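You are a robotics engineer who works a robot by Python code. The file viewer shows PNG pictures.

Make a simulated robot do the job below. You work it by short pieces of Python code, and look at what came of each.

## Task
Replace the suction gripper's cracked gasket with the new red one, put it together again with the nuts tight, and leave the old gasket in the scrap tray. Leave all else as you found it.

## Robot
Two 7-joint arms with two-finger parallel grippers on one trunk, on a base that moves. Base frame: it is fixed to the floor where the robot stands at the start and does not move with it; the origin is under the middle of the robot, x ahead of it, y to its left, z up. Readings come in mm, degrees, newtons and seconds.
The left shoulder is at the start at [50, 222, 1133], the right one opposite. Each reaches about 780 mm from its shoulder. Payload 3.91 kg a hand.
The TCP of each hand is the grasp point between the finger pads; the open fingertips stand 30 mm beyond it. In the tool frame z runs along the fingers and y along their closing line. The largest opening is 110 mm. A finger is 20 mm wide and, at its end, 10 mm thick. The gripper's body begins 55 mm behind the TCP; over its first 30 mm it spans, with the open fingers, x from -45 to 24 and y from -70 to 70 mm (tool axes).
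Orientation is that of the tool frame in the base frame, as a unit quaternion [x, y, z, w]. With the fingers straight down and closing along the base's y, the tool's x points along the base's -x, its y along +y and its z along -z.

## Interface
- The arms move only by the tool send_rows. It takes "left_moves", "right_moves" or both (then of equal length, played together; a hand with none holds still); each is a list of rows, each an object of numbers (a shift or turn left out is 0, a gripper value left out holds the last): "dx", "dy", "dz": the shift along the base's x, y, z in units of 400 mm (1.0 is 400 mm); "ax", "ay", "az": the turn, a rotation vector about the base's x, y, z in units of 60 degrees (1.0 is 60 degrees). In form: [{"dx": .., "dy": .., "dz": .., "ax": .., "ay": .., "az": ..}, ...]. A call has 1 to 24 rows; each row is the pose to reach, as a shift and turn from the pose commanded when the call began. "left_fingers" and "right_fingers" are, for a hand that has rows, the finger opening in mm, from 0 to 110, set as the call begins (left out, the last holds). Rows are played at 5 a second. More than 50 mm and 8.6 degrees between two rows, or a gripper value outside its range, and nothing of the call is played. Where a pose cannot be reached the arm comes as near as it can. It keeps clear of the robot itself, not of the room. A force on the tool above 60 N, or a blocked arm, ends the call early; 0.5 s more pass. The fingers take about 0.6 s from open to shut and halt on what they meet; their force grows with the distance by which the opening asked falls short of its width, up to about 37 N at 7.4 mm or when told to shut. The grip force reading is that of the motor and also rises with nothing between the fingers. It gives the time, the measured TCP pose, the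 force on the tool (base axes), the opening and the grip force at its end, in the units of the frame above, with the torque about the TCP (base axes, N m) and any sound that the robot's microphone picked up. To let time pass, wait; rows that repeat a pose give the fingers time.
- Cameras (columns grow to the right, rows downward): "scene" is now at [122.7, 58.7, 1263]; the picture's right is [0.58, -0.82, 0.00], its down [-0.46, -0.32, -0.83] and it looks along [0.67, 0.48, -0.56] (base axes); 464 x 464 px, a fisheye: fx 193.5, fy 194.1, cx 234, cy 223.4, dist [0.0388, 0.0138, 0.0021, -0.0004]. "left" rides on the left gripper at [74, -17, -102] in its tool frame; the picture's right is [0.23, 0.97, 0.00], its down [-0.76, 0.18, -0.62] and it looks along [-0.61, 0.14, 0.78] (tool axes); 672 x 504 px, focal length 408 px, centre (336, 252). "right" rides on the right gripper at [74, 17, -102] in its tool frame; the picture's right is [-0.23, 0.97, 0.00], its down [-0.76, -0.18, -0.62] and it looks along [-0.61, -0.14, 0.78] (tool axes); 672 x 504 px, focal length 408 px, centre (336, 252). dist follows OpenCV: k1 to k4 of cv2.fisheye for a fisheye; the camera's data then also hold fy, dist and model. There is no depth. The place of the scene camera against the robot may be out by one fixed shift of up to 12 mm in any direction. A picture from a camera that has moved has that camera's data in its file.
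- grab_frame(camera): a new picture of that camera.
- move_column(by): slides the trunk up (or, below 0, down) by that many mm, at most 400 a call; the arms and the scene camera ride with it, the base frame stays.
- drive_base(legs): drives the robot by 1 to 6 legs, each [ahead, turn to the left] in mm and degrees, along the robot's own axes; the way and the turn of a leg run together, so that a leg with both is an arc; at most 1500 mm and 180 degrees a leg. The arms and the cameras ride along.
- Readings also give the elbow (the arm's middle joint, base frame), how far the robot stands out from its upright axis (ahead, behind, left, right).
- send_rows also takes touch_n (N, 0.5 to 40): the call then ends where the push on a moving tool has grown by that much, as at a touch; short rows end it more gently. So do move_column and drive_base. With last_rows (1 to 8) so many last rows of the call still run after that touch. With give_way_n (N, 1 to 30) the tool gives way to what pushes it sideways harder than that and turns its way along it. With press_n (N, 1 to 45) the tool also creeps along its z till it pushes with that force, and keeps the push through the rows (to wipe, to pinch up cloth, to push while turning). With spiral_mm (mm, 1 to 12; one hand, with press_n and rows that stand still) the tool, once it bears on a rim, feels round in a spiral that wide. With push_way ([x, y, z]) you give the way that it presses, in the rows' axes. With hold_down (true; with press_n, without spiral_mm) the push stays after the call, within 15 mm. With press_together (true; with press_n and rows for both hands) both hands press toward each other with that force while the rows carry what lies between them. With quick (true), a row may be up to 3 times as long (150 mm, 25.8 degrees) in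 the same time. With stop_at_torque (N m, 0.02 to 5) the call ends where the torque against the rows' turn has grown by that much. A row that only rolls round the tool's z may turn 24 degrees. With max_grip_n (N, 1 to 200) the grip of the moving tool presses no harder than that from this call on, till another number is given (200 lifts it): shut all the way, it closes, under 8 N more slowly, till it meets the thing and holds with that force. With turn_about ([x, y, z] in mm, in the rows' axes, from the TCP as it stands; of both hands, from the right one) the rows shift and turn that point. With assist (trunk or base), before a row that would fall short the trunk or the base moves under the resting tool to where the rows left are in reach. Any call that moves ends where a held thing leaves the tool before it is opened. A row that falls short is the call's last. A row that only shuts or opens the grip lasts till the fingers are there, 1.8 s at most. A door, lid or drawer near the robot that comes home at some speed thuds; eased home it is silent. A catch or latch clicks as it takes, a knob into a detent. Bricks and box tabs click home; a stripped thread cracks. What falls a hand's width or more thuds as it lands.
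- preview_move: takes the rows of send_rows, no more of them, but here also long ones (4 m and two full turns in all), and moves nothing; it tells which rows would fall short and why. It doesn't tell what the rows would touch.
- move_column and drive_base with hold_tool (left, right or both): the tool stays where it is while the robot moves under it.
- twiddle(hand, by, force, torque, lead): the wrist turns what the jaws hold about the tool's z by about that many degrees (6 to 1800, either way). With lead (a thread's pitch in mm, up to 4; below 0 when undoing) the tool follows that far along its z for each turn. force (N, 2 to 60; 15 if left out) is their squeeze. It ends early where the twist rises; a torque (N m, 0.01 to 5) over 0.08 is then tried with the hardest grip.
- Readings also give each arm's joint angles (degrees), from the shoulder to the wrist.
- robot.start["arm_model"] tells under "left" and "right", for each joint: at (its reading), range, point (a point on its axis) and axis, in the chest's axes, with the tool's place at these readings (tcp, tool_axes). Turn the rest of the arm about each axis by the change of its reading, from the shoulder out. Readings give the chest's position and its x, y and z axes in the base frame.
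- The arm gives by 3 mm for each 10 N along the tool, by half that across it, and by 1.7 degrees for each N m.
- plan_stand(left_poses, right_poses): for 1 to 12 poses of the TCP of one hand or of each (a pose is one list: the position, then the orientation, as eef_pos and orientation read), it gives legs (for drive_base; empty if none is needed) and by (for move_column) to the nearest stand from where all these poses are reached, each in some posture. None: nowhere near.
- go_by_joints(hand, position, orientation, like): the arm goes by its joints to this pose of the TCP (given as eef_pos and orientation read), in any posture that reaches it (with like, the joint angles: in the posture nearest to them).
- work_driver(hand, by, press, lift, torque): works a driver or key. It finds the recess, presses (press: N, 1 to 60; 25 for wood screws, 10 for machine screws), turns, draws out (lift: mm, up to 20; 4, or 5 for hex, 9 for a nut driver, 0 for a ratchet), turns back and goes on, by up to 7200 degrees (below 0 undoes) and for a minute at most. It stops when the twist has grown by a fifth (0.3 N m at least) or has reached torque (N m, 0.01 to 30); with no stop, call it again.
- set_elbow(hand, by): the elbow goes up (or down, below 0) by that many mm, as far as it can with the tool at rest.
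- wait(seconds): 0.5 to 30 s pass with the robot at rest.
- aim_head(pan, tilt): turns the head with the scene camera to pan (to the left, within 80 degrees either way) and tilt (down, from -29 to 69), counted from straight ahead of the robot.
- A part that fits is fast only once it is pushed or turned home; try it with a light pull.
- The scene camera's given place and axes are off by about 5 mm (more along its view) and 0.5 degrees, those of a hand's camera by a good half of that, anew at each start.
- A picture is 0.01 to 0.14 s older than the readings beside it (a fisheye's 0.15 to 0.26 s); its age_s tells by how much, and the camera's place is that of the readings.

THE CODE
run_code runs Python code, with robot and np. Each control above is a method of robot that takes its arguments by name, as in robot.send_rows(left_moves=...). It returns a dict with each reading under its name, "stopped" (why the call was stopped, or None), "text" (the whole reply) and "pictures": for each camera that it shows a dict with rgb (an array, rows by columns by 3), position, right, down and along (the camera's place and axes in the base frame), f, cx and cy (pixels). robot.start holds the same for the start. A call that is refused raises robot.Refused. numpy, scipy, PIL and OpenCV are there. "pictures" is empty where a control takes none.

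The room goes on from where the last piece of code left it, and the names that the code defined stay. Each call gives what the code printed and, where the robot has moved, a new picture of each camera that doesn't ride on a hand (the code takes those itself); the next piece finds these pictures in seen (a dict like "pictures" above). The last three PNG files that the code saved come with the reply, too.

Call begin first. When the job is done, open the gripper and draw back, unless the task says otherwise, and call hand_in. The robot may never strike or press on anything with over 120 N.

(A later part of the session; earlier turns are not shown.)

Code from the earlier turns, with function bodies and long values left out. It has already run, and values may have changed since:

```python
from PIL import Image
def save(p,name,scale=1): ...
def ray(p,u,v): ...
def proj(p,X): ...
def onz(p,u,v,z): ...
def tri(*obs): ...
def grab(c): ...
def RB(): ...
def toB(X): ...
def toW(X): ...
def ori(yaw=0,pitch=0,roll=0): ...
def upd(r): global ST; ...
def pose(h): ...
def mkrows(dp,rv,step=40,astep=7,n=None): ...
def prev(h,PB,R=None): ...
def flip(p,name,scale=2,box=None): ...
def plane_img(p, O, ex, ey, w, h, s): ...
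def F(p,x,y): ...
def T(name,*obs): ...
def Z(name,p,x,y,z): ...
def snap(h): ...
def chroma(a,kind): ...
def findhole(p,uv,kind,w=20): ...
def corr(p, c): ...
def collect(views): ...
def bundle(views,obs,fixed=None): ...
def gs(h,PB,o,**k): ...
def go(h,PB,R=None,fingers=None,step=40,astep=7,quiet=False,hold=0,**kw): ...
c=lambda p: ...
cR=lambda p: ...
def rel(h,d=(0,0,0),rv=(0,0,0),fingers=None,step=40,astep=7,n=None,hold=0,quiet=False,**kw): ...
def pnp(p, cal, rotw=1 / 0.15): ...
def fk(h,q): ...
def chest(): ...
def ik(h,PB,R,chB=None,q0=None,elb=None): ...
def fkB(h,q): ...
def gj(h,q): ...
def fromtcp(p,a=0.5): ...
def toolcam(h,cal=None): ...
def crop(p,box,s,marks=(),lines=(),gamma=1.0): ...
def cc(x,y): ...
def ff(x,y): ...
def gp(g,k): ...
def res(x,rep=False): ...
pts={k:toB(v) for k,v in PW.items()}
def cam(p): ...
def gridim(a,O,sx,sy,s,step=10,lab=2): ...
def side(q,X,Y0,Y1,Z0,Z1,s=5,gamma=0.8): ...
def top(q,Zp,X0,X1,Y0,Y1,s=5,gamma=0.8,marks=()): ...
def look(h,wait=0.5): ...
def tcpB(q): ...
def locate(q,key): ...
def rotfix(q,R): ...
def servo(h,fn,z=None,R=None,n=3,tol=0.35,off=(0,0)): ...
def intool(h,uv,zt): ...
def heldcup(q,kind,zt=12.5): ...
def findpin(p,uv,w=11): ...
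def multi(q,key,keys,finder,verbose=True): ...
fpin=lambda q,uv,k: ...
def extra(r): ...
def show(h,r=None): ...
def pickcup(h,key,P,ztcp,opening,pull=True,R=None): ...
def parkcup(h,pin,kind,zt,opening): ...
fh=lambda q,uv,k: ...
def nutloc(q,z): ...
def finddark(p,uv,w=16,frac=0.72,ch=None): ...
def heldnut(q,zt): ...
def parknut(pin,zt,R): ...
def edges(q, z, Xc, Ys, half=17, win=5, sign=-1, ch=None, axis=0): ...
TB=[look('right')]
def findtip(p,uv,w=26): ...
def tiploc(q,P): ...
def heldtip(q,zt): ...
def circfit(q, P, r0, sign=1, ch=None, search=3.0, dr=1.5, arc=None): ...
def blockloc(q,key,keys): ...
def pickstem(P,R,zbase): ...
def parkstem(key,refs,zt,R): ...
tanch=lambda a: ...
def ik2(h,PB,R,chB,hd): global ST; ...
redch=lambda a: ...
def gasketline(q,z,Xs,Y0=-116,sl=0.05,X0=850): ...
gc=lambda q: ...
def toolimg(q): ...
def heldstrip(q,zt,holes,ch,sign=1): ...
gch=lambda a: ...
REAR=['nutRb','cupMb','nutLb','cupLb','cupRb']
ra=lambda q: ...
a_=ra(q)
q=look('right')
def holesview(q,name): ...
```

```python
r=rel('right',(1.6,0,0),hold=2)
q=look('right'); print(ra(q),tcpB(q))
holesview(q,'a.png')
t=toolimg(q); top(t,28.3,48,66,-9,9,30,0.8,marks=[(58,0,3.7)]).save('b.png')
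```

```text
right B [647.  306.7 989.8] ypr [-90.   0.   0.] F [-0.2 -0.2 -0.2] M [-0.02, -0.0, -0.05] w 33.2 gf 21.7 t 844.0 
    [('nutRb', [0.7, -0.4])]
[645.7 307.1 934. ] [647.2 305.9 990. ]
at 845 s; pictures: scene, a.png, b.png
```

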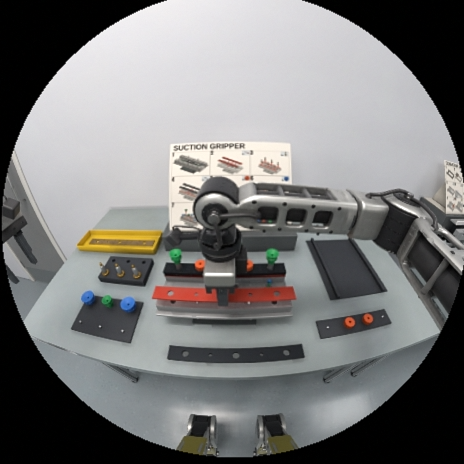

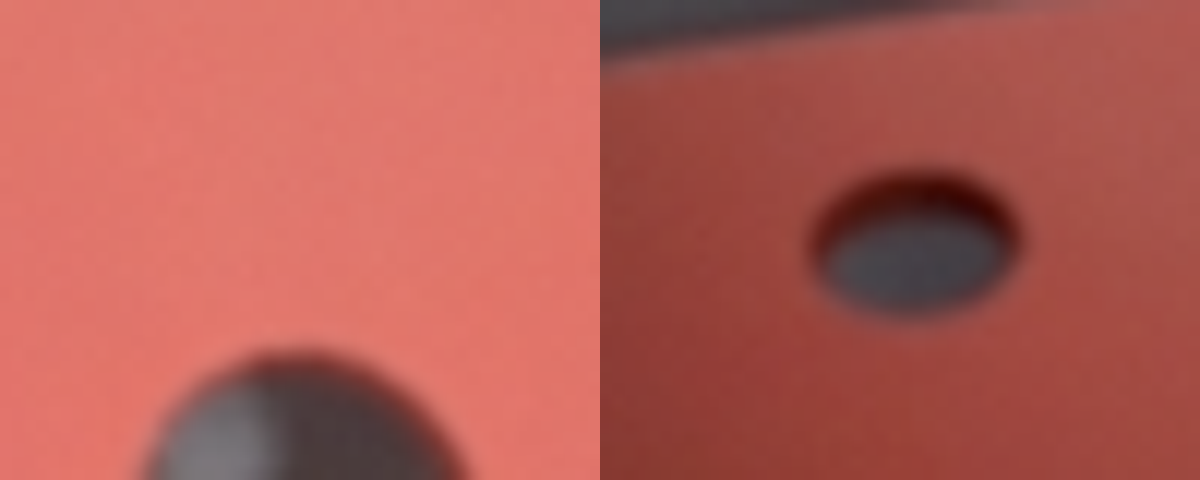

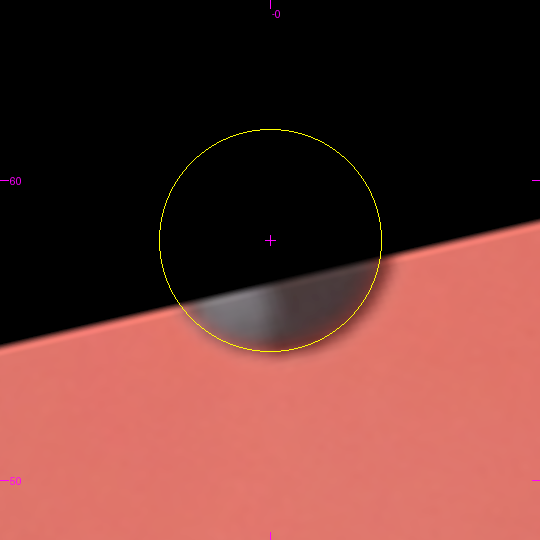

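```python
r=rel('right',(-1.3,0.8,0),hold=2)
q=look('right'); print(ra(q)-tcpB(q))
r=rel('right',(0,0,-10),step=0.7,touch_n=2.5)
q=look('right'); show('right'); print(tcpB(q)); holesview(q,'a.png'); flip(q,'b.png',1.5)
```

```text
right B [644.1 305.1 989.1] ypr [-90.   0.   0.] F [-0.   0.1 -0.5] M [0.0, 0.0, -0.03] w 33.2 gf 21.8 t 845.2 
    [('nutRb', [0.3, -1.1])]
[  0.4   0.4 -55.5]
right B [643.9 307.7 980. ] ypr [-90.   0.   0.] F [-0.4  0.2 -0.3] M [0.02, -0.02, -0.02] w 33.2 gf 21.9 t 849.0 
right B [643.9 307.8 980. ] ypr [-90.   0.   0.] F [ 0.1 -0.1 -0.5] M [0.01, -0.0, -0.01] w 33.2 gf 21.7 t 849.5 
[644.5 307.1 979.5]
at 850 s; pictures: scene, a.png, b.png
```

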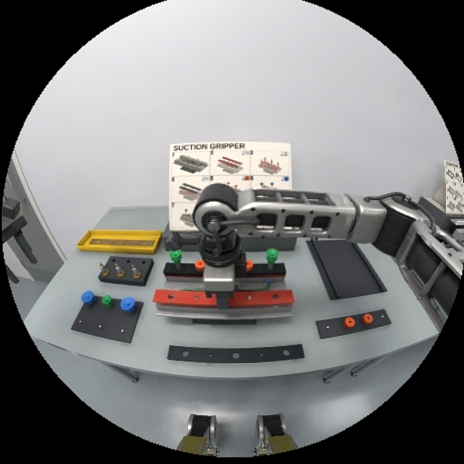

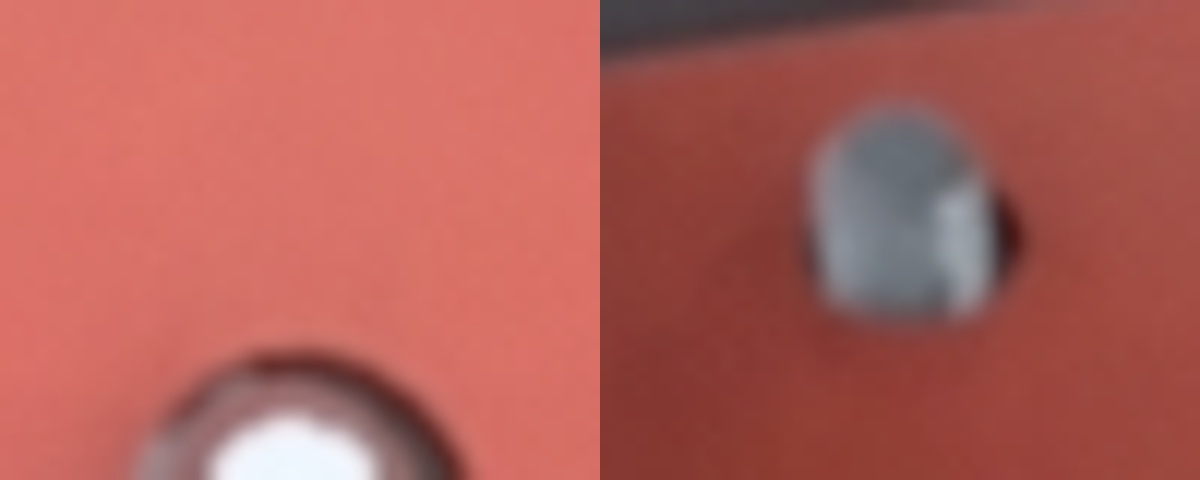

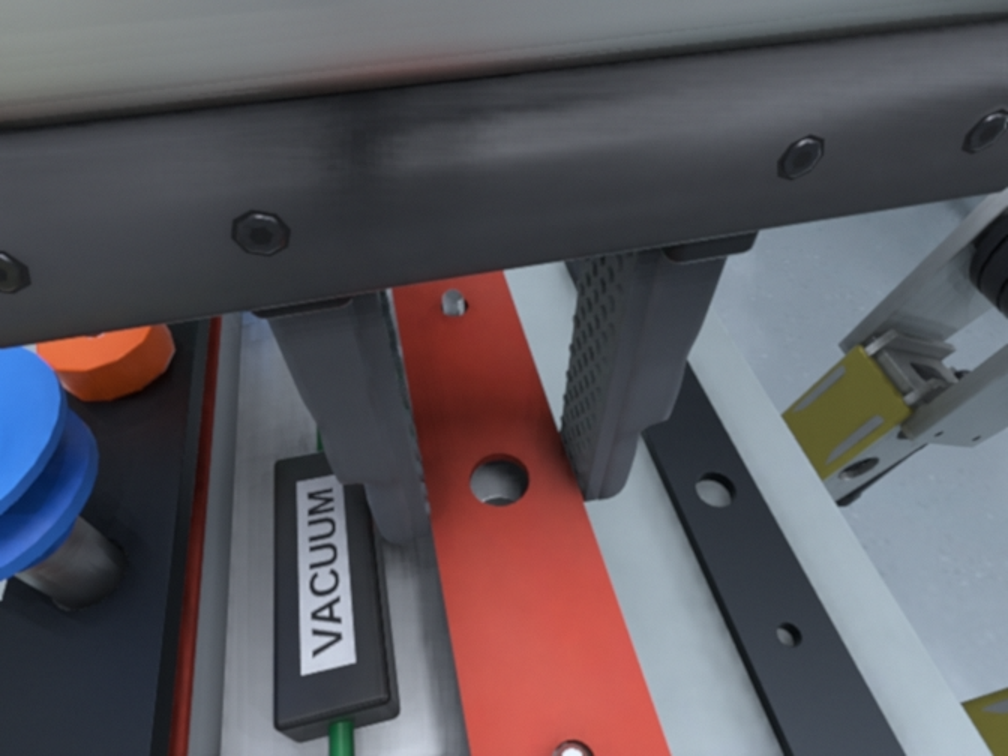

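```python
r=rel('right',(0.2,0,-22),step=1,touch_n=3)
q=look('right'); show('right'); print(tcpB(q))
if tcpB(q)[2]<964:
    rel('right',fingers=46,hold=4)
    rel('right',(0,0,60),step=8)
q=look('right'); flip(q,'a.png',1.5)
go('right',[645,307.5,1070],ori(-90,0),quiet=True)
q=cam(gs('right',[655,307.5,1080],ori(0,-10),fingers=110)); flip(q,'b.png',2)
```

```text
right B [645.2 306.6 962.2] ypr [-90.   0.   0.] F [ 0.1 -0.1 -0.5] M [0.03, -0.05, -0.03] w 33.2 gf 21.8 t 854.4 STOP stopped in row 22 (right hand): the force on the tool changed by as much as was asked; the comm
right B [645.2 306.6 962.2] ypr [-90.   0.   0.] F [-0.1  0.   0.2] M [-0.0, -0.01, 0.02] w 33.2 gf 22.0 t 854.9 
[645.8 307.  961.7]
right B [645.2 306.6 962.3] ypr [-90.   0.   0.] F [-0.  -0.1 -0.1] M [-0.01, -0.02, 0.01] w 45.5 gf 0.1 t 856.3 
right B [ 645.3  306.6 1021.4] ypr [-90.    0.2   0. ] F [-1.3  0.3 -0.3] M [-0.02, -0.04, 0.02] w 45.5 gf 0.0 t 858.3 
right B [ 657.9  307.1 1080.5] ypr [ 0.1 10.2  0. ] F [-0.2 -0.2 -0. ] M [-0.03, 0.02, 0.0] w 109.6 gf 0.1 t 863.3
at 863 s; pictures: scene, a.png, b.png
```

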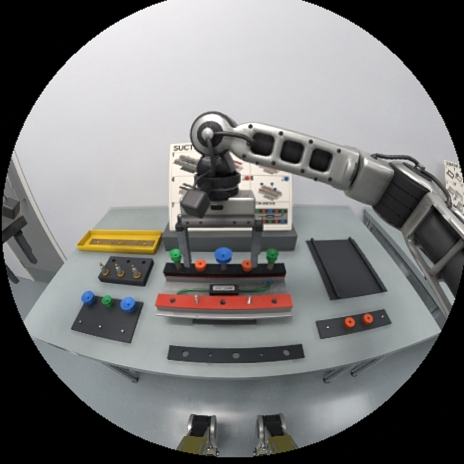

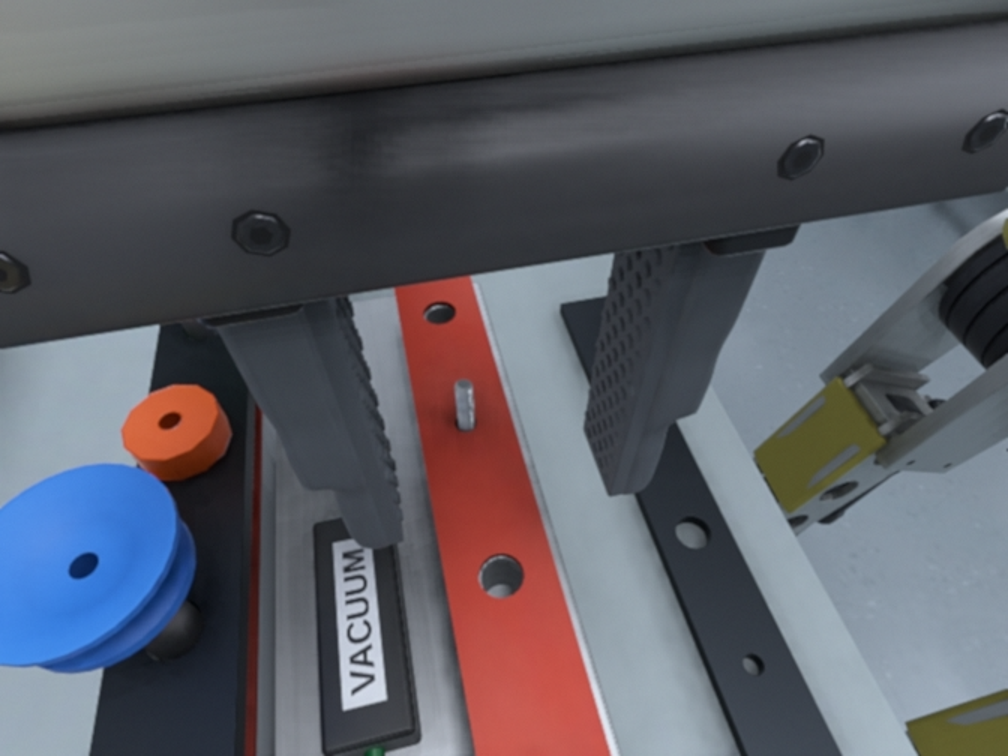

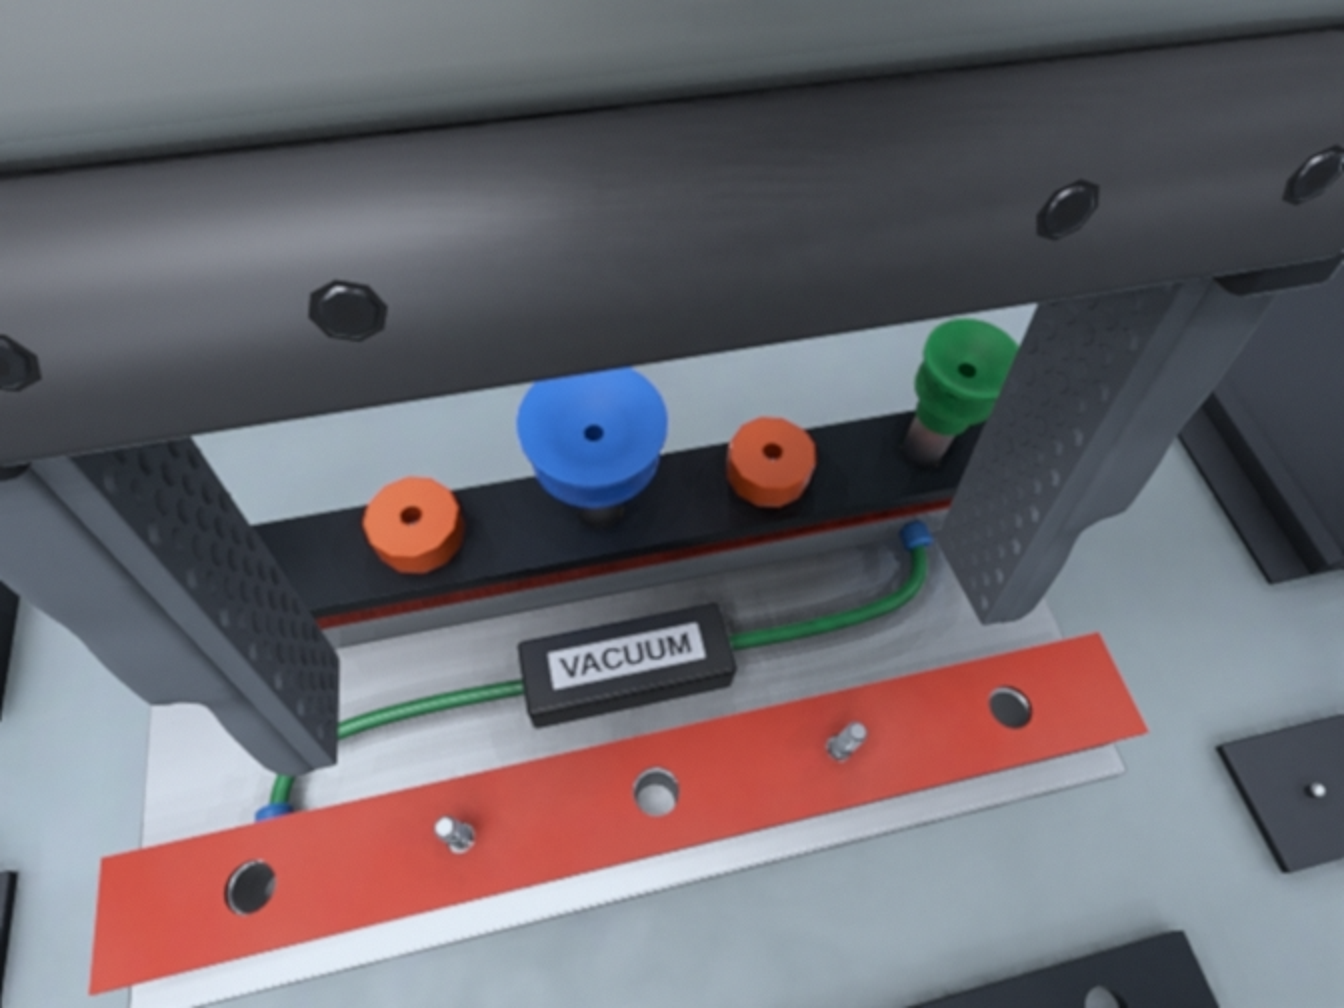

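```python
go('right',[600,-50,1090],ori(-45,0),quiet=True,fingers=54)
go('left',[680,600,1060],ori(10,0),quiet=True,fingers=34)
def portloc(q,Y,refs=()):
    ds=[]
    for y in [Y]+list(refs):
        c,r_,sc=circfit(q,[645,y,934],6.7,ch=gch,dr=0,arc=(80,280))
        if sc>0.6: ds.append((y,c-[645,y,934]))
    print('   ',[(k,d[:2].round(1).tolist()) for k,d in ds])
    if not ds: return None
    w=np.array([1/(15+abs(k-Y)) for k,d in ds])
    return np.array([645,Y,934])+(w[:,None]*np.array([d for k,d in ds])).sum(0)/w.sum()
def putstem(Y,zt,q0):
    h='left';R=ori(0,0); zseat=934+41.5+zt
    off=heldtip(q0,zt); o=toB(R.apply(off))[:2]; print('off',o)
    p=toB(pose(h)[0])
    go(h,[p[0]-20,p[1]-20,1070],R,step=25,quiet=True)
    go(h,[645,max(Y,430),1075],R,step=30,quiet=True)
    go(h,[645,Y,1075],R,step=30,quiet=True) if Y<420 else None
    go(h,[645,Y,1035],R,step=15,quiet=True)
    q,d=servo(h,lambda q:portloc(q,Y),off=-o,R=R,n=1,tol=0.6)
    rel(h,(d[0]*.7,d[1]*.7,1006-tcpB(q)[2]),step=8)
    q,d=servo(h,lambda q:portloc(q,Y),off=-o,n=3,tol=0.6); qa=q
    r=rel(h,(0,0,zseat-4-tcpB(q)[2]),step=1.6,touch_n=4)
    q=look(h); print('over seat',tcpB(q)[2]-zseat,heldtip(q,zt)); return tcpB(q)[2]-zseat,q,qa
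zt,q0=pickstem(pts['hFR'],ori(10,0),873.7); flip(q0,'a.png',2,(136,40,536,380))
dz,q,qa=putstem(422.4,zt,q0); flip(qa,'b.png',2,(136,40,536,380)); flip(q,'c.png',2,(136,40,536,380))
```

```text
servo target [760.5 578.5 915.2] tcp [760.7 577.8 968.1] d [-0.26, 0.66, 0.0] rv [-0.08, -0.0, -0.08]
 servo target [760.5 578.5 915.2] tcp [760.7 577.9 968.3] d [-0.16, 0.6, 0.0] rv [-0.08, -0.0, -0.08]
left B [762.1 578.5 914.3] ypr [10.1  0.   0. ] F [-0.2  0.1  0.5] M [-0.03, 0.01, -0.01] w 33.8 gf 0.2 t 874.3 
 servo target [760.9 577.8 915.2] tcp [762.  578.1 914. ] d [-1.09, -0.22, 0.0] rv [0.0, 0.0, 0.0]
 servo target [759.4 577.1 915.2] tcp [759.4 577.4 913.8] d [0.06, -0.27, 0.0] rv [0.0, 0.0, 0.0]
left B [758.6 576.7 914. ] ypr [10.1  0.   0. ] F [-0.1  0.1  0.2] M [0.02, 0.0, 0.02] w 12.8 gf 23.6 t 877.7 
zt -1.4937879701061547 [ 0.1 -0.2 -1.5]
left B [759.4 579.2 937.1] ypr [10.1  0.   0. ] F [-0.2  0.4 -0.7] M [-0.01, -0.01, 0.03] w 12.8 gf 23.9 t 881.0 
left B [757.3 577.5 962.6] ypr [10.1  0.   0. ] F [ 0.1 -0.9 -0.5] M [0.03, -0.01, 0.0] w 12.8 gf 23.9 t 882.0 
held [ 0.1 -0.2 -1.5]
off [-0.1 -0.2]
    [(422.4, [-0.3, -0.1])]
 servo target [644.7 422.3 934. ] tcp [ 643.9  421.7 1035.5] d [0.87, 0.74, 0.0] rv [0.19, 0.02, -0.09]
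    [(422.4, [-0.7, -0.7])]
 servo target [644.3 421.7 934. ] tcp [ 644.4  422.2 1035.4] d [-0.04, -0.35, 0.0] rv [0.22, 0.05, -0.11]
left B [ 646.   423.1 1004.4] ypr [ 0.1 -0.1 -0.2] F [-0.4 -0.2 -1. ] M [0.01, 0.02, -0.01] w 12.8 gf 23.9 t 889.1 
    [(422.4, [-0.1, -0.6])]
 servo target [644.9 421.8 934. ] tcp [ 645.7  422.9 1004.8] d [-0.73, -0.97, 0.0] rv [0.0, 0.0, 0.0]
    [(422.4, [0.4, -0.3])]
 servo target [645.4 422.1 934. ] tcp [ 644.9  422.2 1005.3] d [0.55, 0.05, 0.0] rv [0.0, 0.0, 0.0]
left B [644.2 422.3 974.3] ypr [ 0.1 -0.1 -0.2] F [0.1 0.3 0.1] M [0.05, 0.03, -0.01] w 12.8 gf 23.5 t 895.7 STOP stopped in row 23 (left hand): the force on the tool changed by as much as was asked; the comma
over seat 0.7099231710498088 [-0.  -0.2 -1.5]
at 896 s; pictures: scene, a.png, b.png, c.png
```

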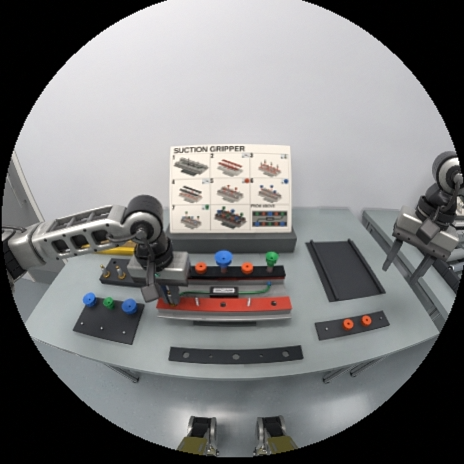

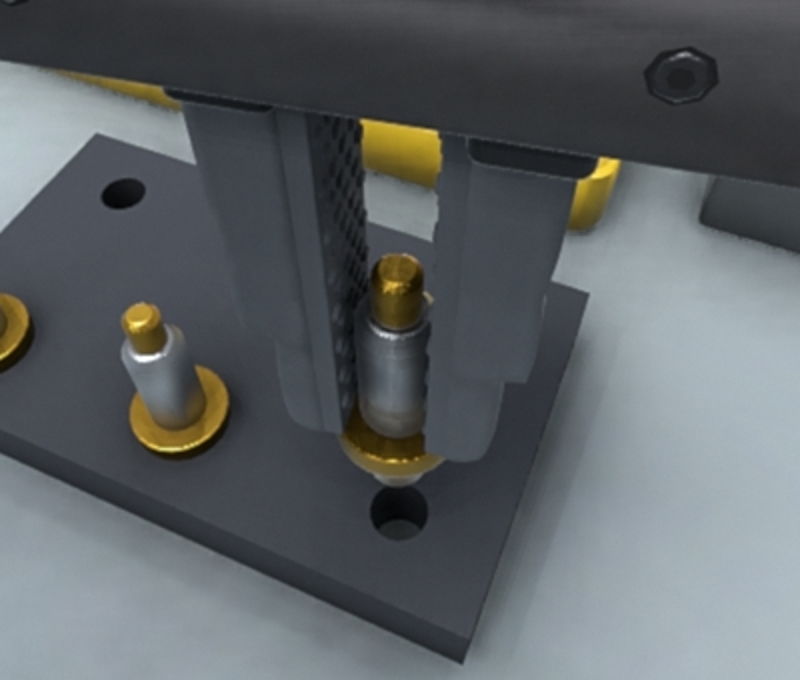

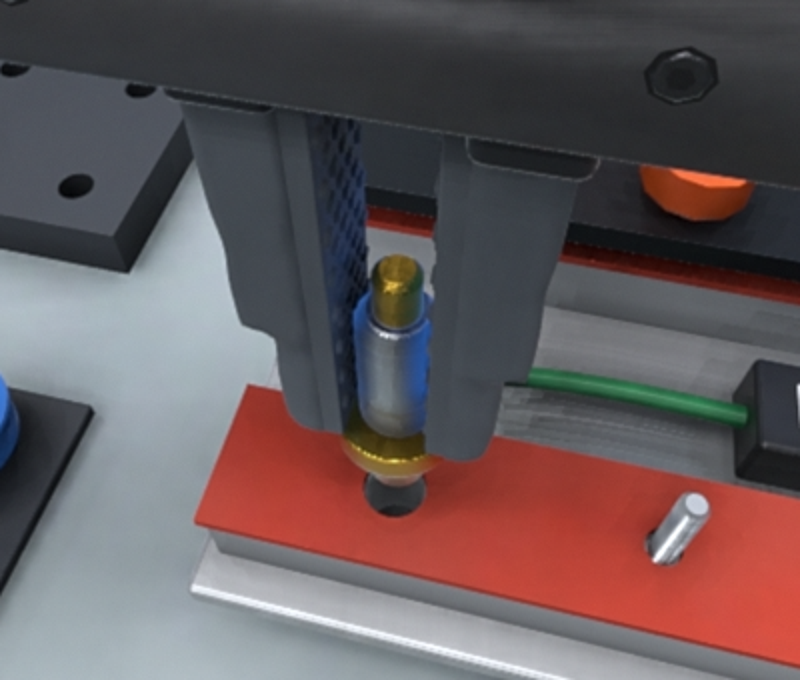

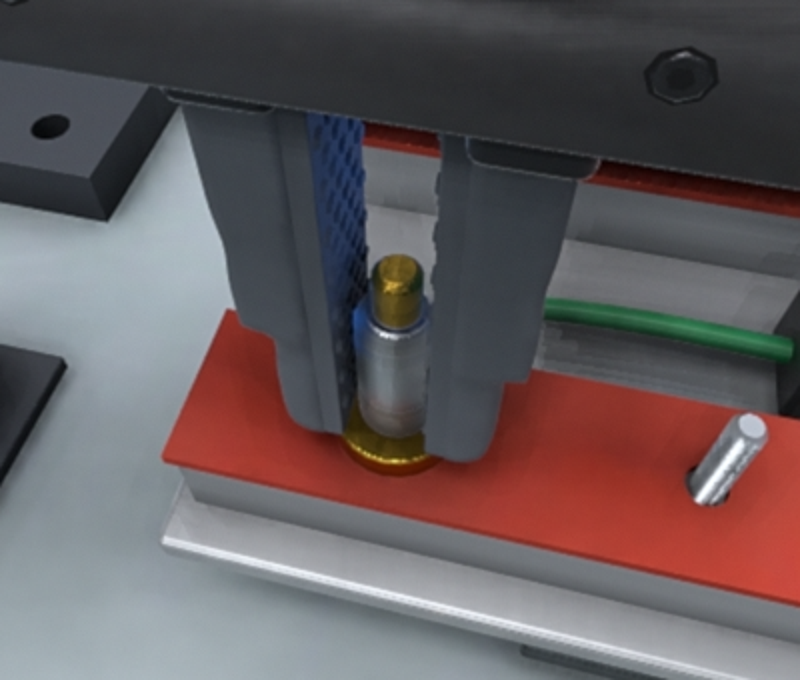

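```python
def pushrel(h,open_,n=2.0):
    rel(h,(0,0,-n),hold=3)
    rel(h,(0,0,n*0.7),quiet=True)
    rel(h,fingers=open_,hold=3,quiet=True)
pushrel('left',34)
rel('left',(0,0,60),step=12,quiet=True)
go('left',[660,500,1060],ori(0,0),quiet=True)
go('left',[750,637,1040],ori(10,0),quiet=True)
zt,q0=pickstem(pts['hFM'],ori(10,0),873.7)
dz,q,qa=putstem(307.5,zt,q0); flip(qa,'b.png',2,(136,40,536,380)); flip(q,'c.png',2,(136,40,536,380))
```

```text
left B [644.5 421.2 974.5] ypr [ 0.1  0.  -0.1] F [-0.1  0.6  2.6] M [0.07, 0.01, 0.0] w 12.8 gf 23.7 t 897.1 
 servo target [760.7 637.2 915.2] tcp [758.1 636.6 965.4] d [2.61, 0.63, 0.0] rv [-0.15, -0.02, 0.15]
 servo target [760.  637.8 915.2] tcp [760.5 638.3 966. ] d [-0.53, -0.44, 0.0] rv [-0.14, 0.01, 0.1]
left B [761.4 637.2 915.4] ypr [ 9.8 -0.1  0.2] F [ 0.5 -0.3 -0.1] M [0.03, -0.01, -0.02] w 33.7 gf 0.0 t 908.3 
 servo target [759.1 637.6 915.2] tcp [760.8 637.7 915.6] d [-1.68, -0.08, 0.0] rv [0.0, 0.0, 0.0]
 servo target [759.  637.8 915.2] tcp [758.9 638.  915.3] d [0.12, -0.25, 0.0] rv [0.0, 0.0, 0.0]
left B [759.8 638.4 915.5] ypr [ 9.9  0.1 -0.4] F [-0.2  0.1  0.1] M [-0.0, -0.01, 0.01] w 12.8 gf 24.0 t 911.8 
zt 0.12031248198991307 [ 0.  -0.3  0.1]
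left B [759.3 636.8 938.7] ypr [ 9.9  0.1 -0.4] F [ 0.5  0.  -0.1] M [-0.02, 0.03, -0.02] w 12.8 gf 23.8 t 915.9 
left B [759.2 637.6 962.9] ypr [ 9.9  0.1 -0.3] F [-0.1  0.2 -0.3] M [-0.03, -0.04, -0.02] w 12.8 gf 24.7 t 916.9 
held [ 0.1 -0.3  0.1]
off [-0.1 -0.3]
    [(307.5, [0.5, -0.4])]
 servo target [645.5 307.1 934. ] tcp [ 644.6  307.9 1034.6] d [0.99, -0.43, 0.0] rv [-0.2, -0.18, -0.28]
    [(307.5, [-0.3, -0.0])]
 servo target [644.7 307.5 934. ] tcp [ 644.8  308.1 1034. ] d [-0.0, -0.32, 0.0] rv [0.25, 0.28, 0.21]
left B [ 644.8  306.8 1007.9] ypr [-0.2 -0.3 -0.3] F [-0.  -0.7 -0.4] M [-0.02, 0.03, 0.01] w 12.8 gf 23.4 t 925.9 
    [(307.5, [0.3, -0.4])]
 servo target [645.3 307.1 934. ] tcp [ 644.5  307.3 1008.1] d [0.89, 0.1, 0.0] rv [0.0, 0.0, 0.0]
    [(307.5, [0.3, -0.4])]
 servo target [645.3 307.1 934. ] tcp [ 644.6  307.3 1008.2] d [0.8, 0.1, 0.0] rv [0.0, 0.0, 0.0]
    [(307.5, [0.8, 0.6])]
 servo target [645.8 308.1 934. ] tcp [ 646.5  308.4 1007.2] d [-0.63, 0.03, 0.0] rv [0.0, 0.0, 0.0]
    [(307.5, [0.2, -0.2])]
 servo target [645.2 307.3 934. ] tcp [ 644.9  307.6 1006.6] d [0.34, 0.0, 0.0] rv [0.0, 0.0, 0.0]
left B [645.8 308.8 993.2] ypr [-0.2 -0.2 -0.3] F [-1.  -0.4  0.1] M [0.0, 0.04, 0.04] w 12.8 gf 24.0 t 931.6 STOP stopped in row 10 (left hand): the force on the tool changed by as much as was asked; the comma
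over seat 19.91991868278228 [-0.4  0.3  0.1]
at 932 s; pictures: scene, b.png, c.png
```

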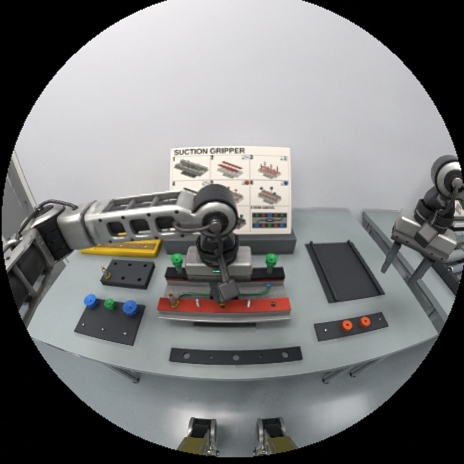

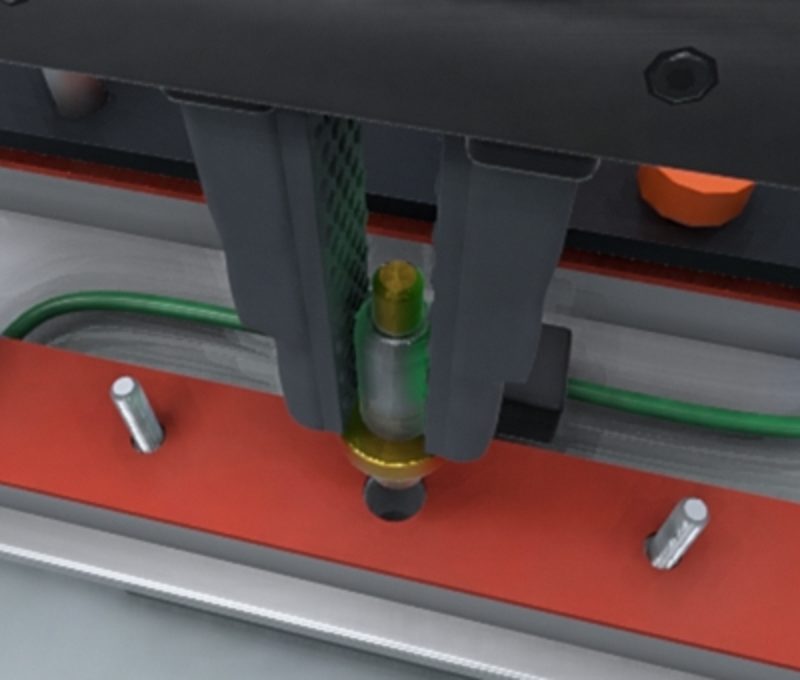

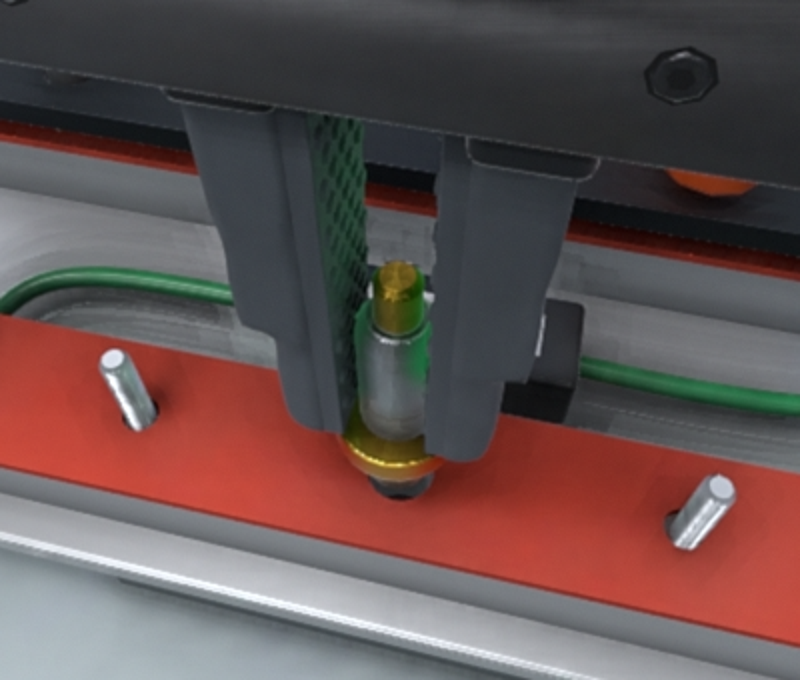

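```python
def portloc2(q,Y):
    c,r_,sc=circfit(q,[645,Y,934],6.7,ch=gch,dr=0,arc=(115,245)); print('   fit',c,round(sc,2)); return c
print(portloc2(q,307.5)-tcpB(q))
rel('left',(0,0,2),quiet=True)
q,d=servo('left',lambda q:portloc2(q,307.5),off=(0.1,0.2),n=2,tol=0.5)
zseat=934+41.5+zt
r=rel('left',(0,0,zseat-4-tcpB(q)[2]),step=1.2,touch_n=5)
q=look('left'); print('over seat',tcpB(q)[2]-zseat,heldtip(q,zt)); flip(q,'c.png',2,(136,40,536,380))
```

```text
fit [645.5 307.2 934. ] 1.18
[  0.5  -1.3 -61.5]
   fit [646.2 308.  934. ] 1.25
 servo target [646.2 308.  934. ] tcp [645.7 309.3 997.4] d [0.65, -1.12, 0.0] rv [0.0, 0.0, 0.0]
   fit [645.9 306.8 934. ] 1.25
 servo target [645.9 306.8 934. ] tcp [645.5 306.2 996.8] d [0.5, 0.85, 0.0] rv [0.0, 0.0, 0.0]
   fit [646.  307.7 934. ] 1.3
 servo target [646.  307.7 934. ] tcp [646.7 308.1 996.3] d [-0.57, -0.19, 0.0] rv [0.0, 0.0, 0.0]
left B [645.7 308.2 995.9] ypr [-0.3  0.  -0.3] F [-2.2 -0.6  0.6] M [0.02, 0.12, 0.04] w 12.8 gf 24.1 t 936.5 STOP stopped in row 5 (left hand): the force on the tool changed by as much as was asked; the comman
over seat 19.904731277712585 [-0.5  0.3  0.1]
at 937 s; pictures: scene, c.png
```

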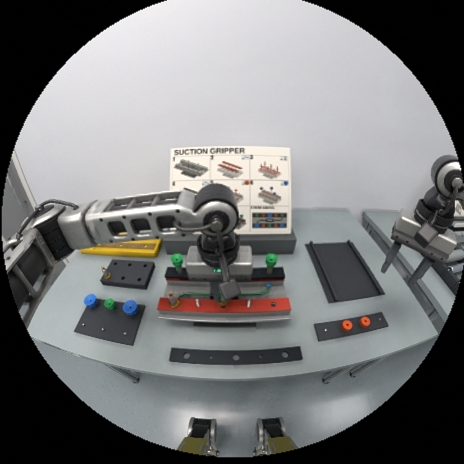

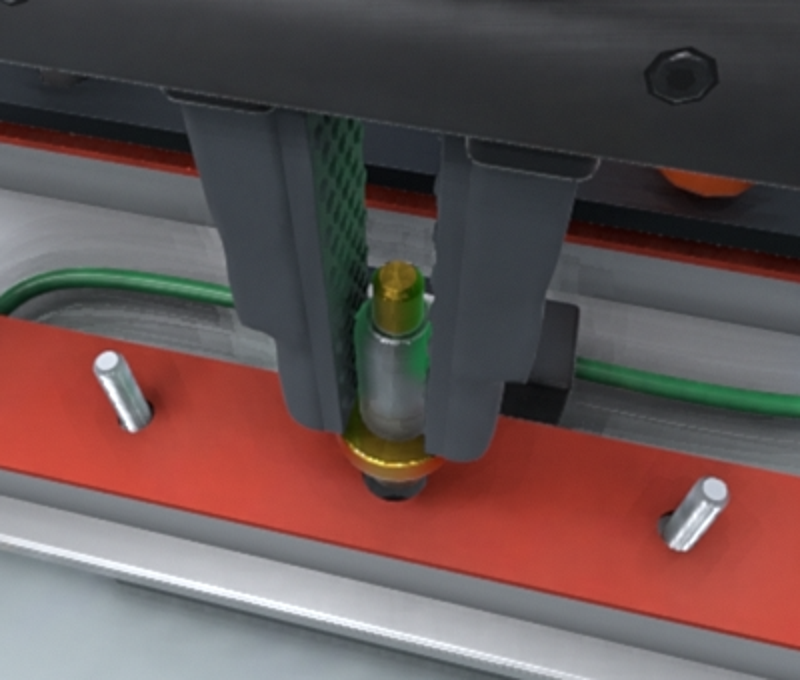

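```python
rel('left',(-1.3,0.3,0.5),hold=2)
q=look('left'); print(portloc2(q,307.5)-tcpB(q)); flip(q,'b.png',8,(296,95,376,175))
r=rel('left',(0,0,zseat-4-tcpB(q)[2]),step=1.2,touch_n=6)
q=look('left'); print('over seat',tcpB(q)[2]-zseat,heldtip(q,zt)); flip(q,'c.png',2,(136,40,536,380))
```

```text
left B [645.5 308.6 996.1] ypr [-0.2 -0.3 -0.3] F [-0.8 -0.5  0.4] M [-0.05, 0.04, -0.01] w 12.8 gf 24.1 t 937.7 
   fit [645.6 307.7 934. ] 1.23
[  0.3  -1.1 -62. ]
left B [644.6 308.9 976.2] ypr [-0.3  0.  -0.2] F [-2. -0.  1.] M [0.04, 0.12, 0.03] w 12.8 gf 24.2 t 942.8 STOP stopped in row 21 (left hand): the force on the tool changed by as much as was asked; the comma
over seat 0.938550432343618 [ 0.2 -0.3  0.1]
at 943 s; pictures: scene, b.png, c.png
```

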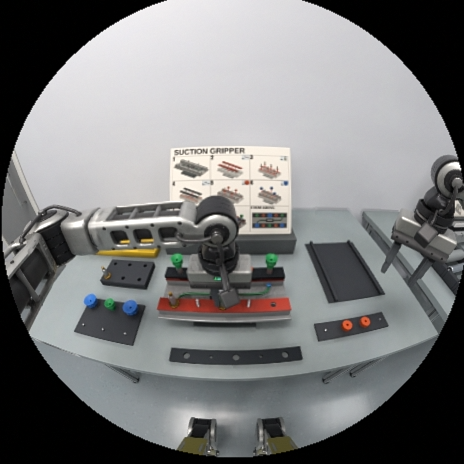

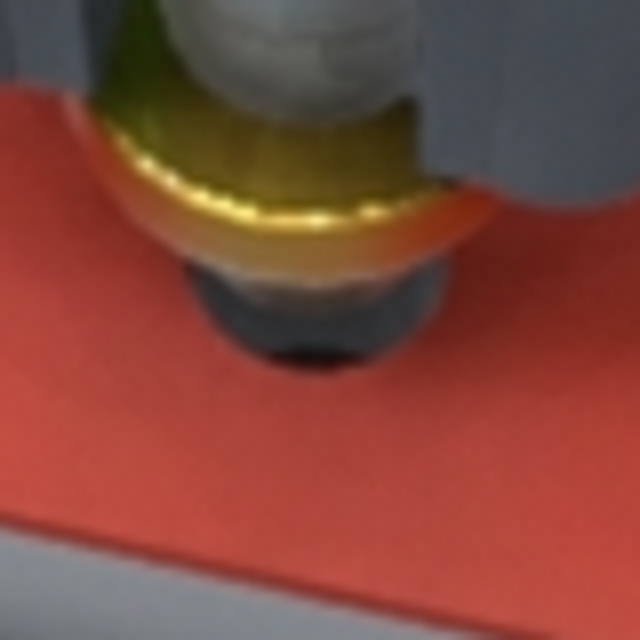

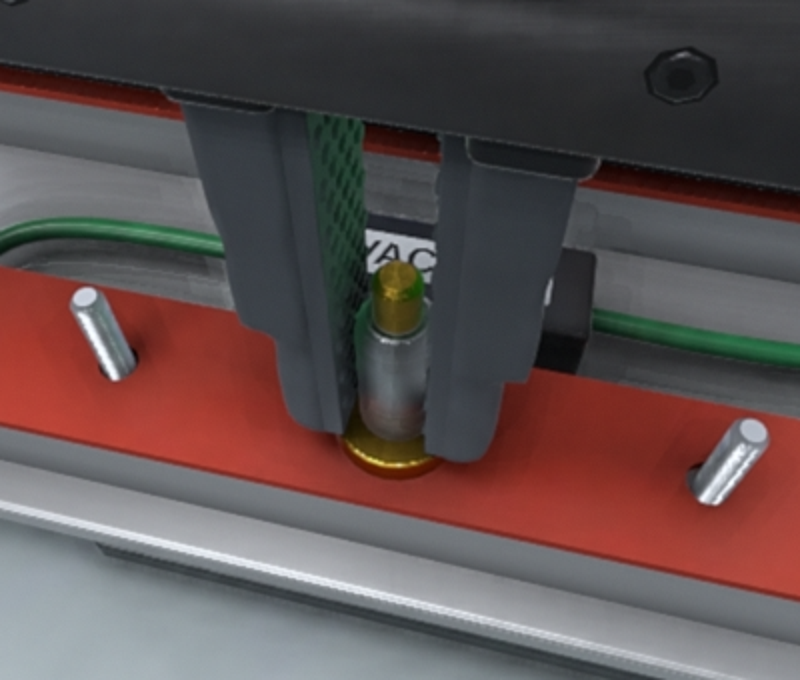

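```python
pushrel('left',34)
rel('left',(0,0,70),step=12,quiet=True)
go('left',[660,500,1065],ori(0,0),quiet=True)
go('left',[750,697,1040],ori(15,0),quiet=True)
zt,q0=pickstem(pts['hFL'],ori(15,0),873.7)
_pl=portloc
def portloc(q,Y,refs=()):
    t=_pl(q,Y,refs); return None if t is None else t+[-0.7,0.1,0]
dz,q,qa=putstem(192.5,zt,q0); flip(qa,'b.png',2,(136,40,536,380)); flip(q,'c.png',2,(136,40,536,380))
```

```text
left B [644.8 308.9 976.1] ypr [-0.3  0.1 -0.1] F [-4.9  0.6  5. ] M [0.08, 0.2, 0.03] w 12.8 gf 23.9 t 944.2 
 servo target [759.3 698.5 915.2] tcp [759.8 697.9 967.5] d [-0.53, 0.55, 0.0] rv [0.19, 0.18, -0.23]
 servo target [759.3 698.4 915.2] tcp [759.9 698.  967.6] d [-0.6, 0.44, 0.0] rv [0.19, 0.18, -0.23]
left B [761.5 696.9 914.3] ypr [15.2 -0.2 -0.3] F [-0.   0.5 -0.2] M [0.0, -0.02, 0.03] w 33.7 gf 0.1 t 956.2 
 servo target [758.6 697.6 915.2] tcp [761.1 696.8 915.6] d [-2.52, 0.83, 0.0] rv [0.0, 0.0, 0.0]
 servo target [758.8 698.1 915.2] tcp [757.8 698.5 915.7] d [1.07, -0.41, 0.0] rv [0.0, 0.0, 0.0]
 servo target [757.9 697.7 915.2] tcp [758.6 698.4 914.8] d [-0.66, -0.73, 0.0] rv [0.0, 0.0, 0.0]
left B [758.7 698.1 915.3] ypr [15.2 -0.2 -0.3] F [ 0.  -0.1 -0.1] M [0.02, 0.01, 0.04] w 13.0 gf 24.2 t 960.8 
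zt -0.40640674466772 [ 0.9 -0.3 -0.4]
left B [758.9 699.3 937.8] ypr [15.2 -0.2 -0.3] F [-0.4  0.4 -1.1] M [0.02, 0.02, 0.01] w 13.0 gf 23.9 t 964.0 
left B [759.3 698.8 962.1] ypr [15.4 -0.1 -0.4] F [-0.1  0.7 -0.5] M [-0.0, -0.01, -0.03] w 13.0 gf 23.5 t 965.1 
held [ 0.9 -0.3 -0.4]
off [-0.9 -0.3]
    [(192.5, [1.3, -0.3])]
 servo target [645.6 192.3 934. ] tcp [ 645.9  193.  1034.5] d [0.61, -0.38, 0.0] rv [0.05, -0.33, -0.22]
    [(192.5, [1.1, -0.3])]
 servo target [645.4 192.3 934. ] tcp [ 646.6  193.1 1035.2] d [-0.23, -0.44, 0.0] rv [0.09, 0.2, -0.2]
left B [ 647.2  194.  1005. ] ypr [-0.2 -0.2 -0.1] F [ 0.   0.1 -0.5] M [0.02, 0.01, 0.03] w 13.0 gf 23.8 t 975.1 
    [(192.5, [1.9, -0.7])]
 servo target [646.2 191.9 934. ] tcp [ 647.2  192.6 1005.8] d [-0.02, -0.4, 0.0] rv [0.0, 0.0, 0.0]
left B [647.6 192.2 993.1] ypr [-0.2 -0.2 -0.1] F [-0.3 -0.2  0. ] M [-0.01, 0.01, 0.0] w 13.0 gf 23.9 t 978.5 STOP stopped in row 12 (left hand): the force on the tool changed by as much as was asked; the comma
over seat 17.8684940081597 [ 0.4  0.2 -0.4]
at 979 s; pictures: scene, b.png, c.png
```

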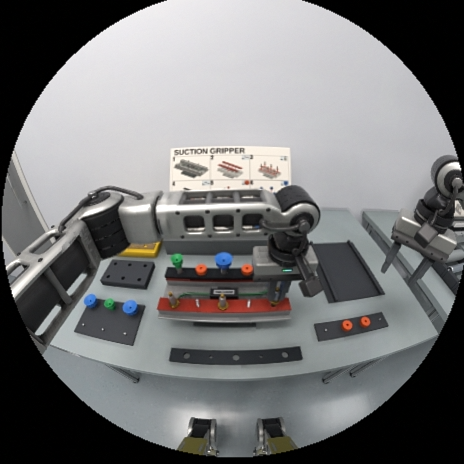

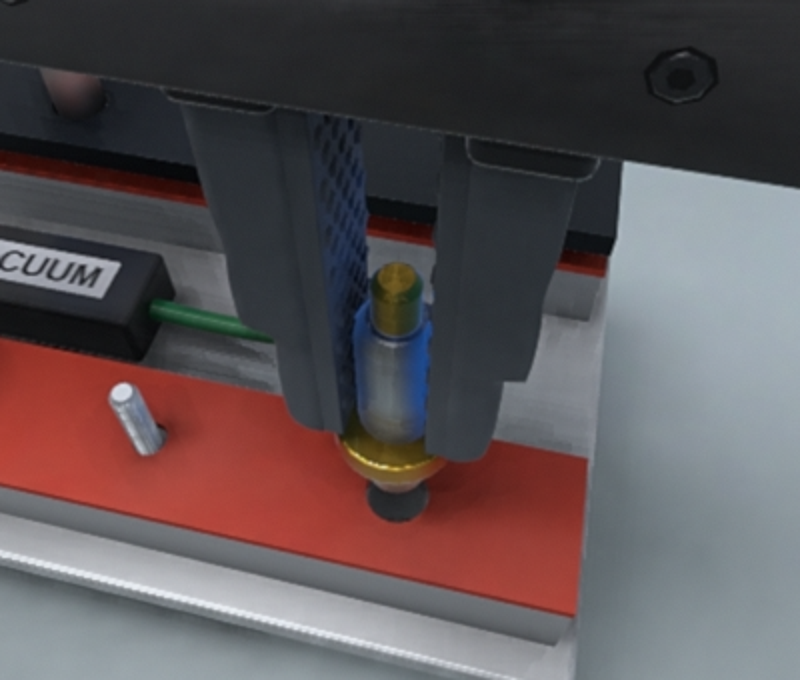

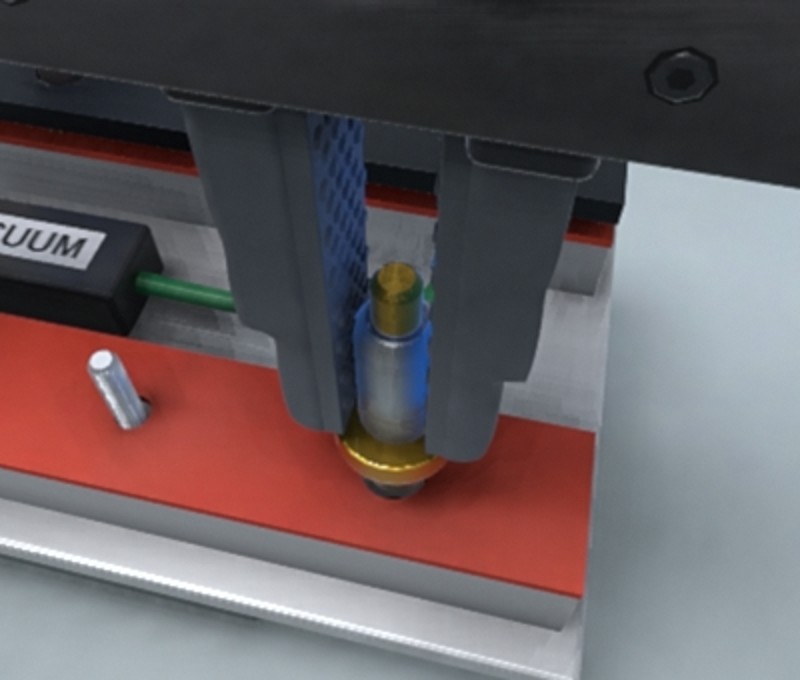

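```python
zseat=934+41.5+zt
rel('left',(-1.6,0.2,0.5),hold=2)
q=look('left')
r=rel('left',(0,0,zseat-4-tcpB(q)[2]),step=1.2,touch_n=6)
q=look('left'); print('over seat',tcpB(q)[2]-zseat,heldtip(q,zt)); flip(q,'c.png',2,(136,40,536,380))
```

```text
left B [647.3 192.8 992.8] ypr [-0.2 -0.2 -0.1] F [-0.   0.3 -0.2] M [0.02, -0.02, -0.02] w 13.0 gf 24.3 t 979.6 
left B [645.5 193.2 977. ] ypr [-0.3  0.   0. ] F [-3.  -0.5 -0.3] M [-0.01, 0.12, 0.02] w 13.0 gf 24.2 t 984.2 STOP stopped in row 18 (left hand): the force on the tool changed by as much as was asked; the comma
over seat 1.5003653028142026 [ 0.6  0.2 -0.4]
at 985 s; pictures: scene, c.png
```

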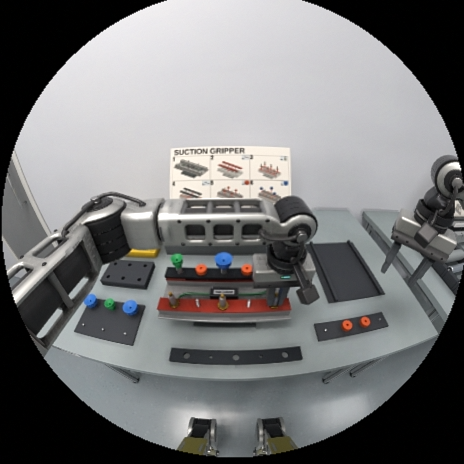

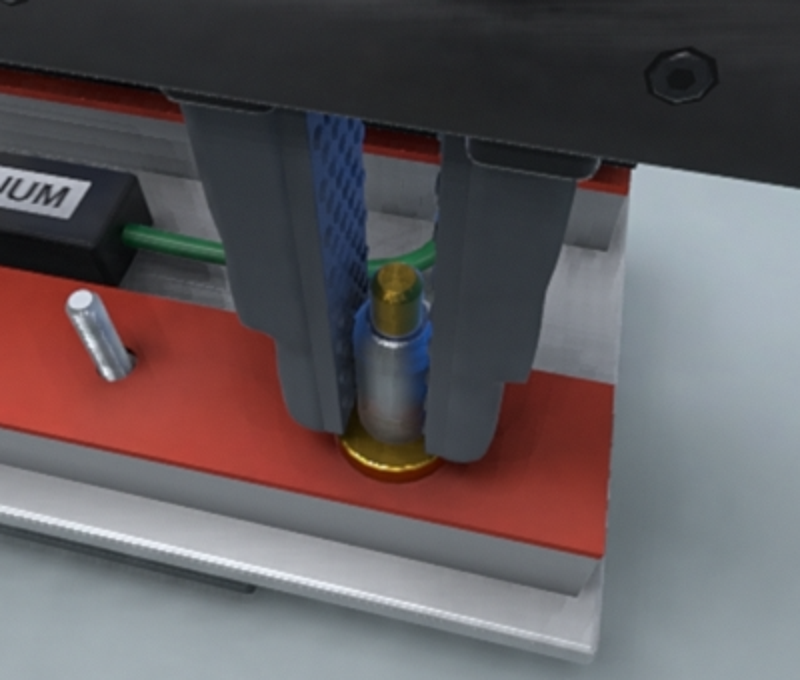

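```python
rel('left',(-1.0,0,0),hold=2)
pushrel('left',34,2.5)
rel('left',(0,0,70),step=12,quiet=True)
go('left',[600,250,1040],ori(0,15),quiet=True,fingers=110)
q=cam(gs('left',[570,250,1000],ori(0,35))); flip(q,'a.png')
side(q,645,150,350,900,990,6).save('b.png')
q=cam(gs('left',[570,370,1005],ori(0,33)))
side(q,645,265,465,900,990,6).save('c.png')
```

```text
left B [645.3 193.7 977. ] ypr [-0.2 -0.2 -0.1] F [-1.  -0.7  0.8] M [-0.0, 0.03, -0.03] w 13.0 gf 24.1 t 985.4 
left B [645.3 193.6 977. ] ypr [-0.2 -0.2 -0. ] F [-0.1  0.7  6.8] M [0.09, 0.09, 0.03] w 13.0 gf 23.8 t 986.3 
left B [ 569.9  251.2 1002. ] ypr [  0.4 -35.    0.2] F [-0.2  0.2 -0.1] M [0.0, -0.02, 0.0] w 109.5 gf 0.1 t 992.2 
  TEXT: ['left hand out of reach, approached as far as the arm can: row 3 (row 3: joint 4 at its end (1 is at the shoulder); short by 28.0 mm and 0.0 degrees)']
left B [ 571.5  340.5 1003.1] ypr [  0.1 -33.8   0.1] F [0.  0.  0.2] M [0.02, 0.0, 0.02] w 109.5 gf 0.1 t 993.8
at 994 s; pictures: scene, a.png, b.png, c.png
```

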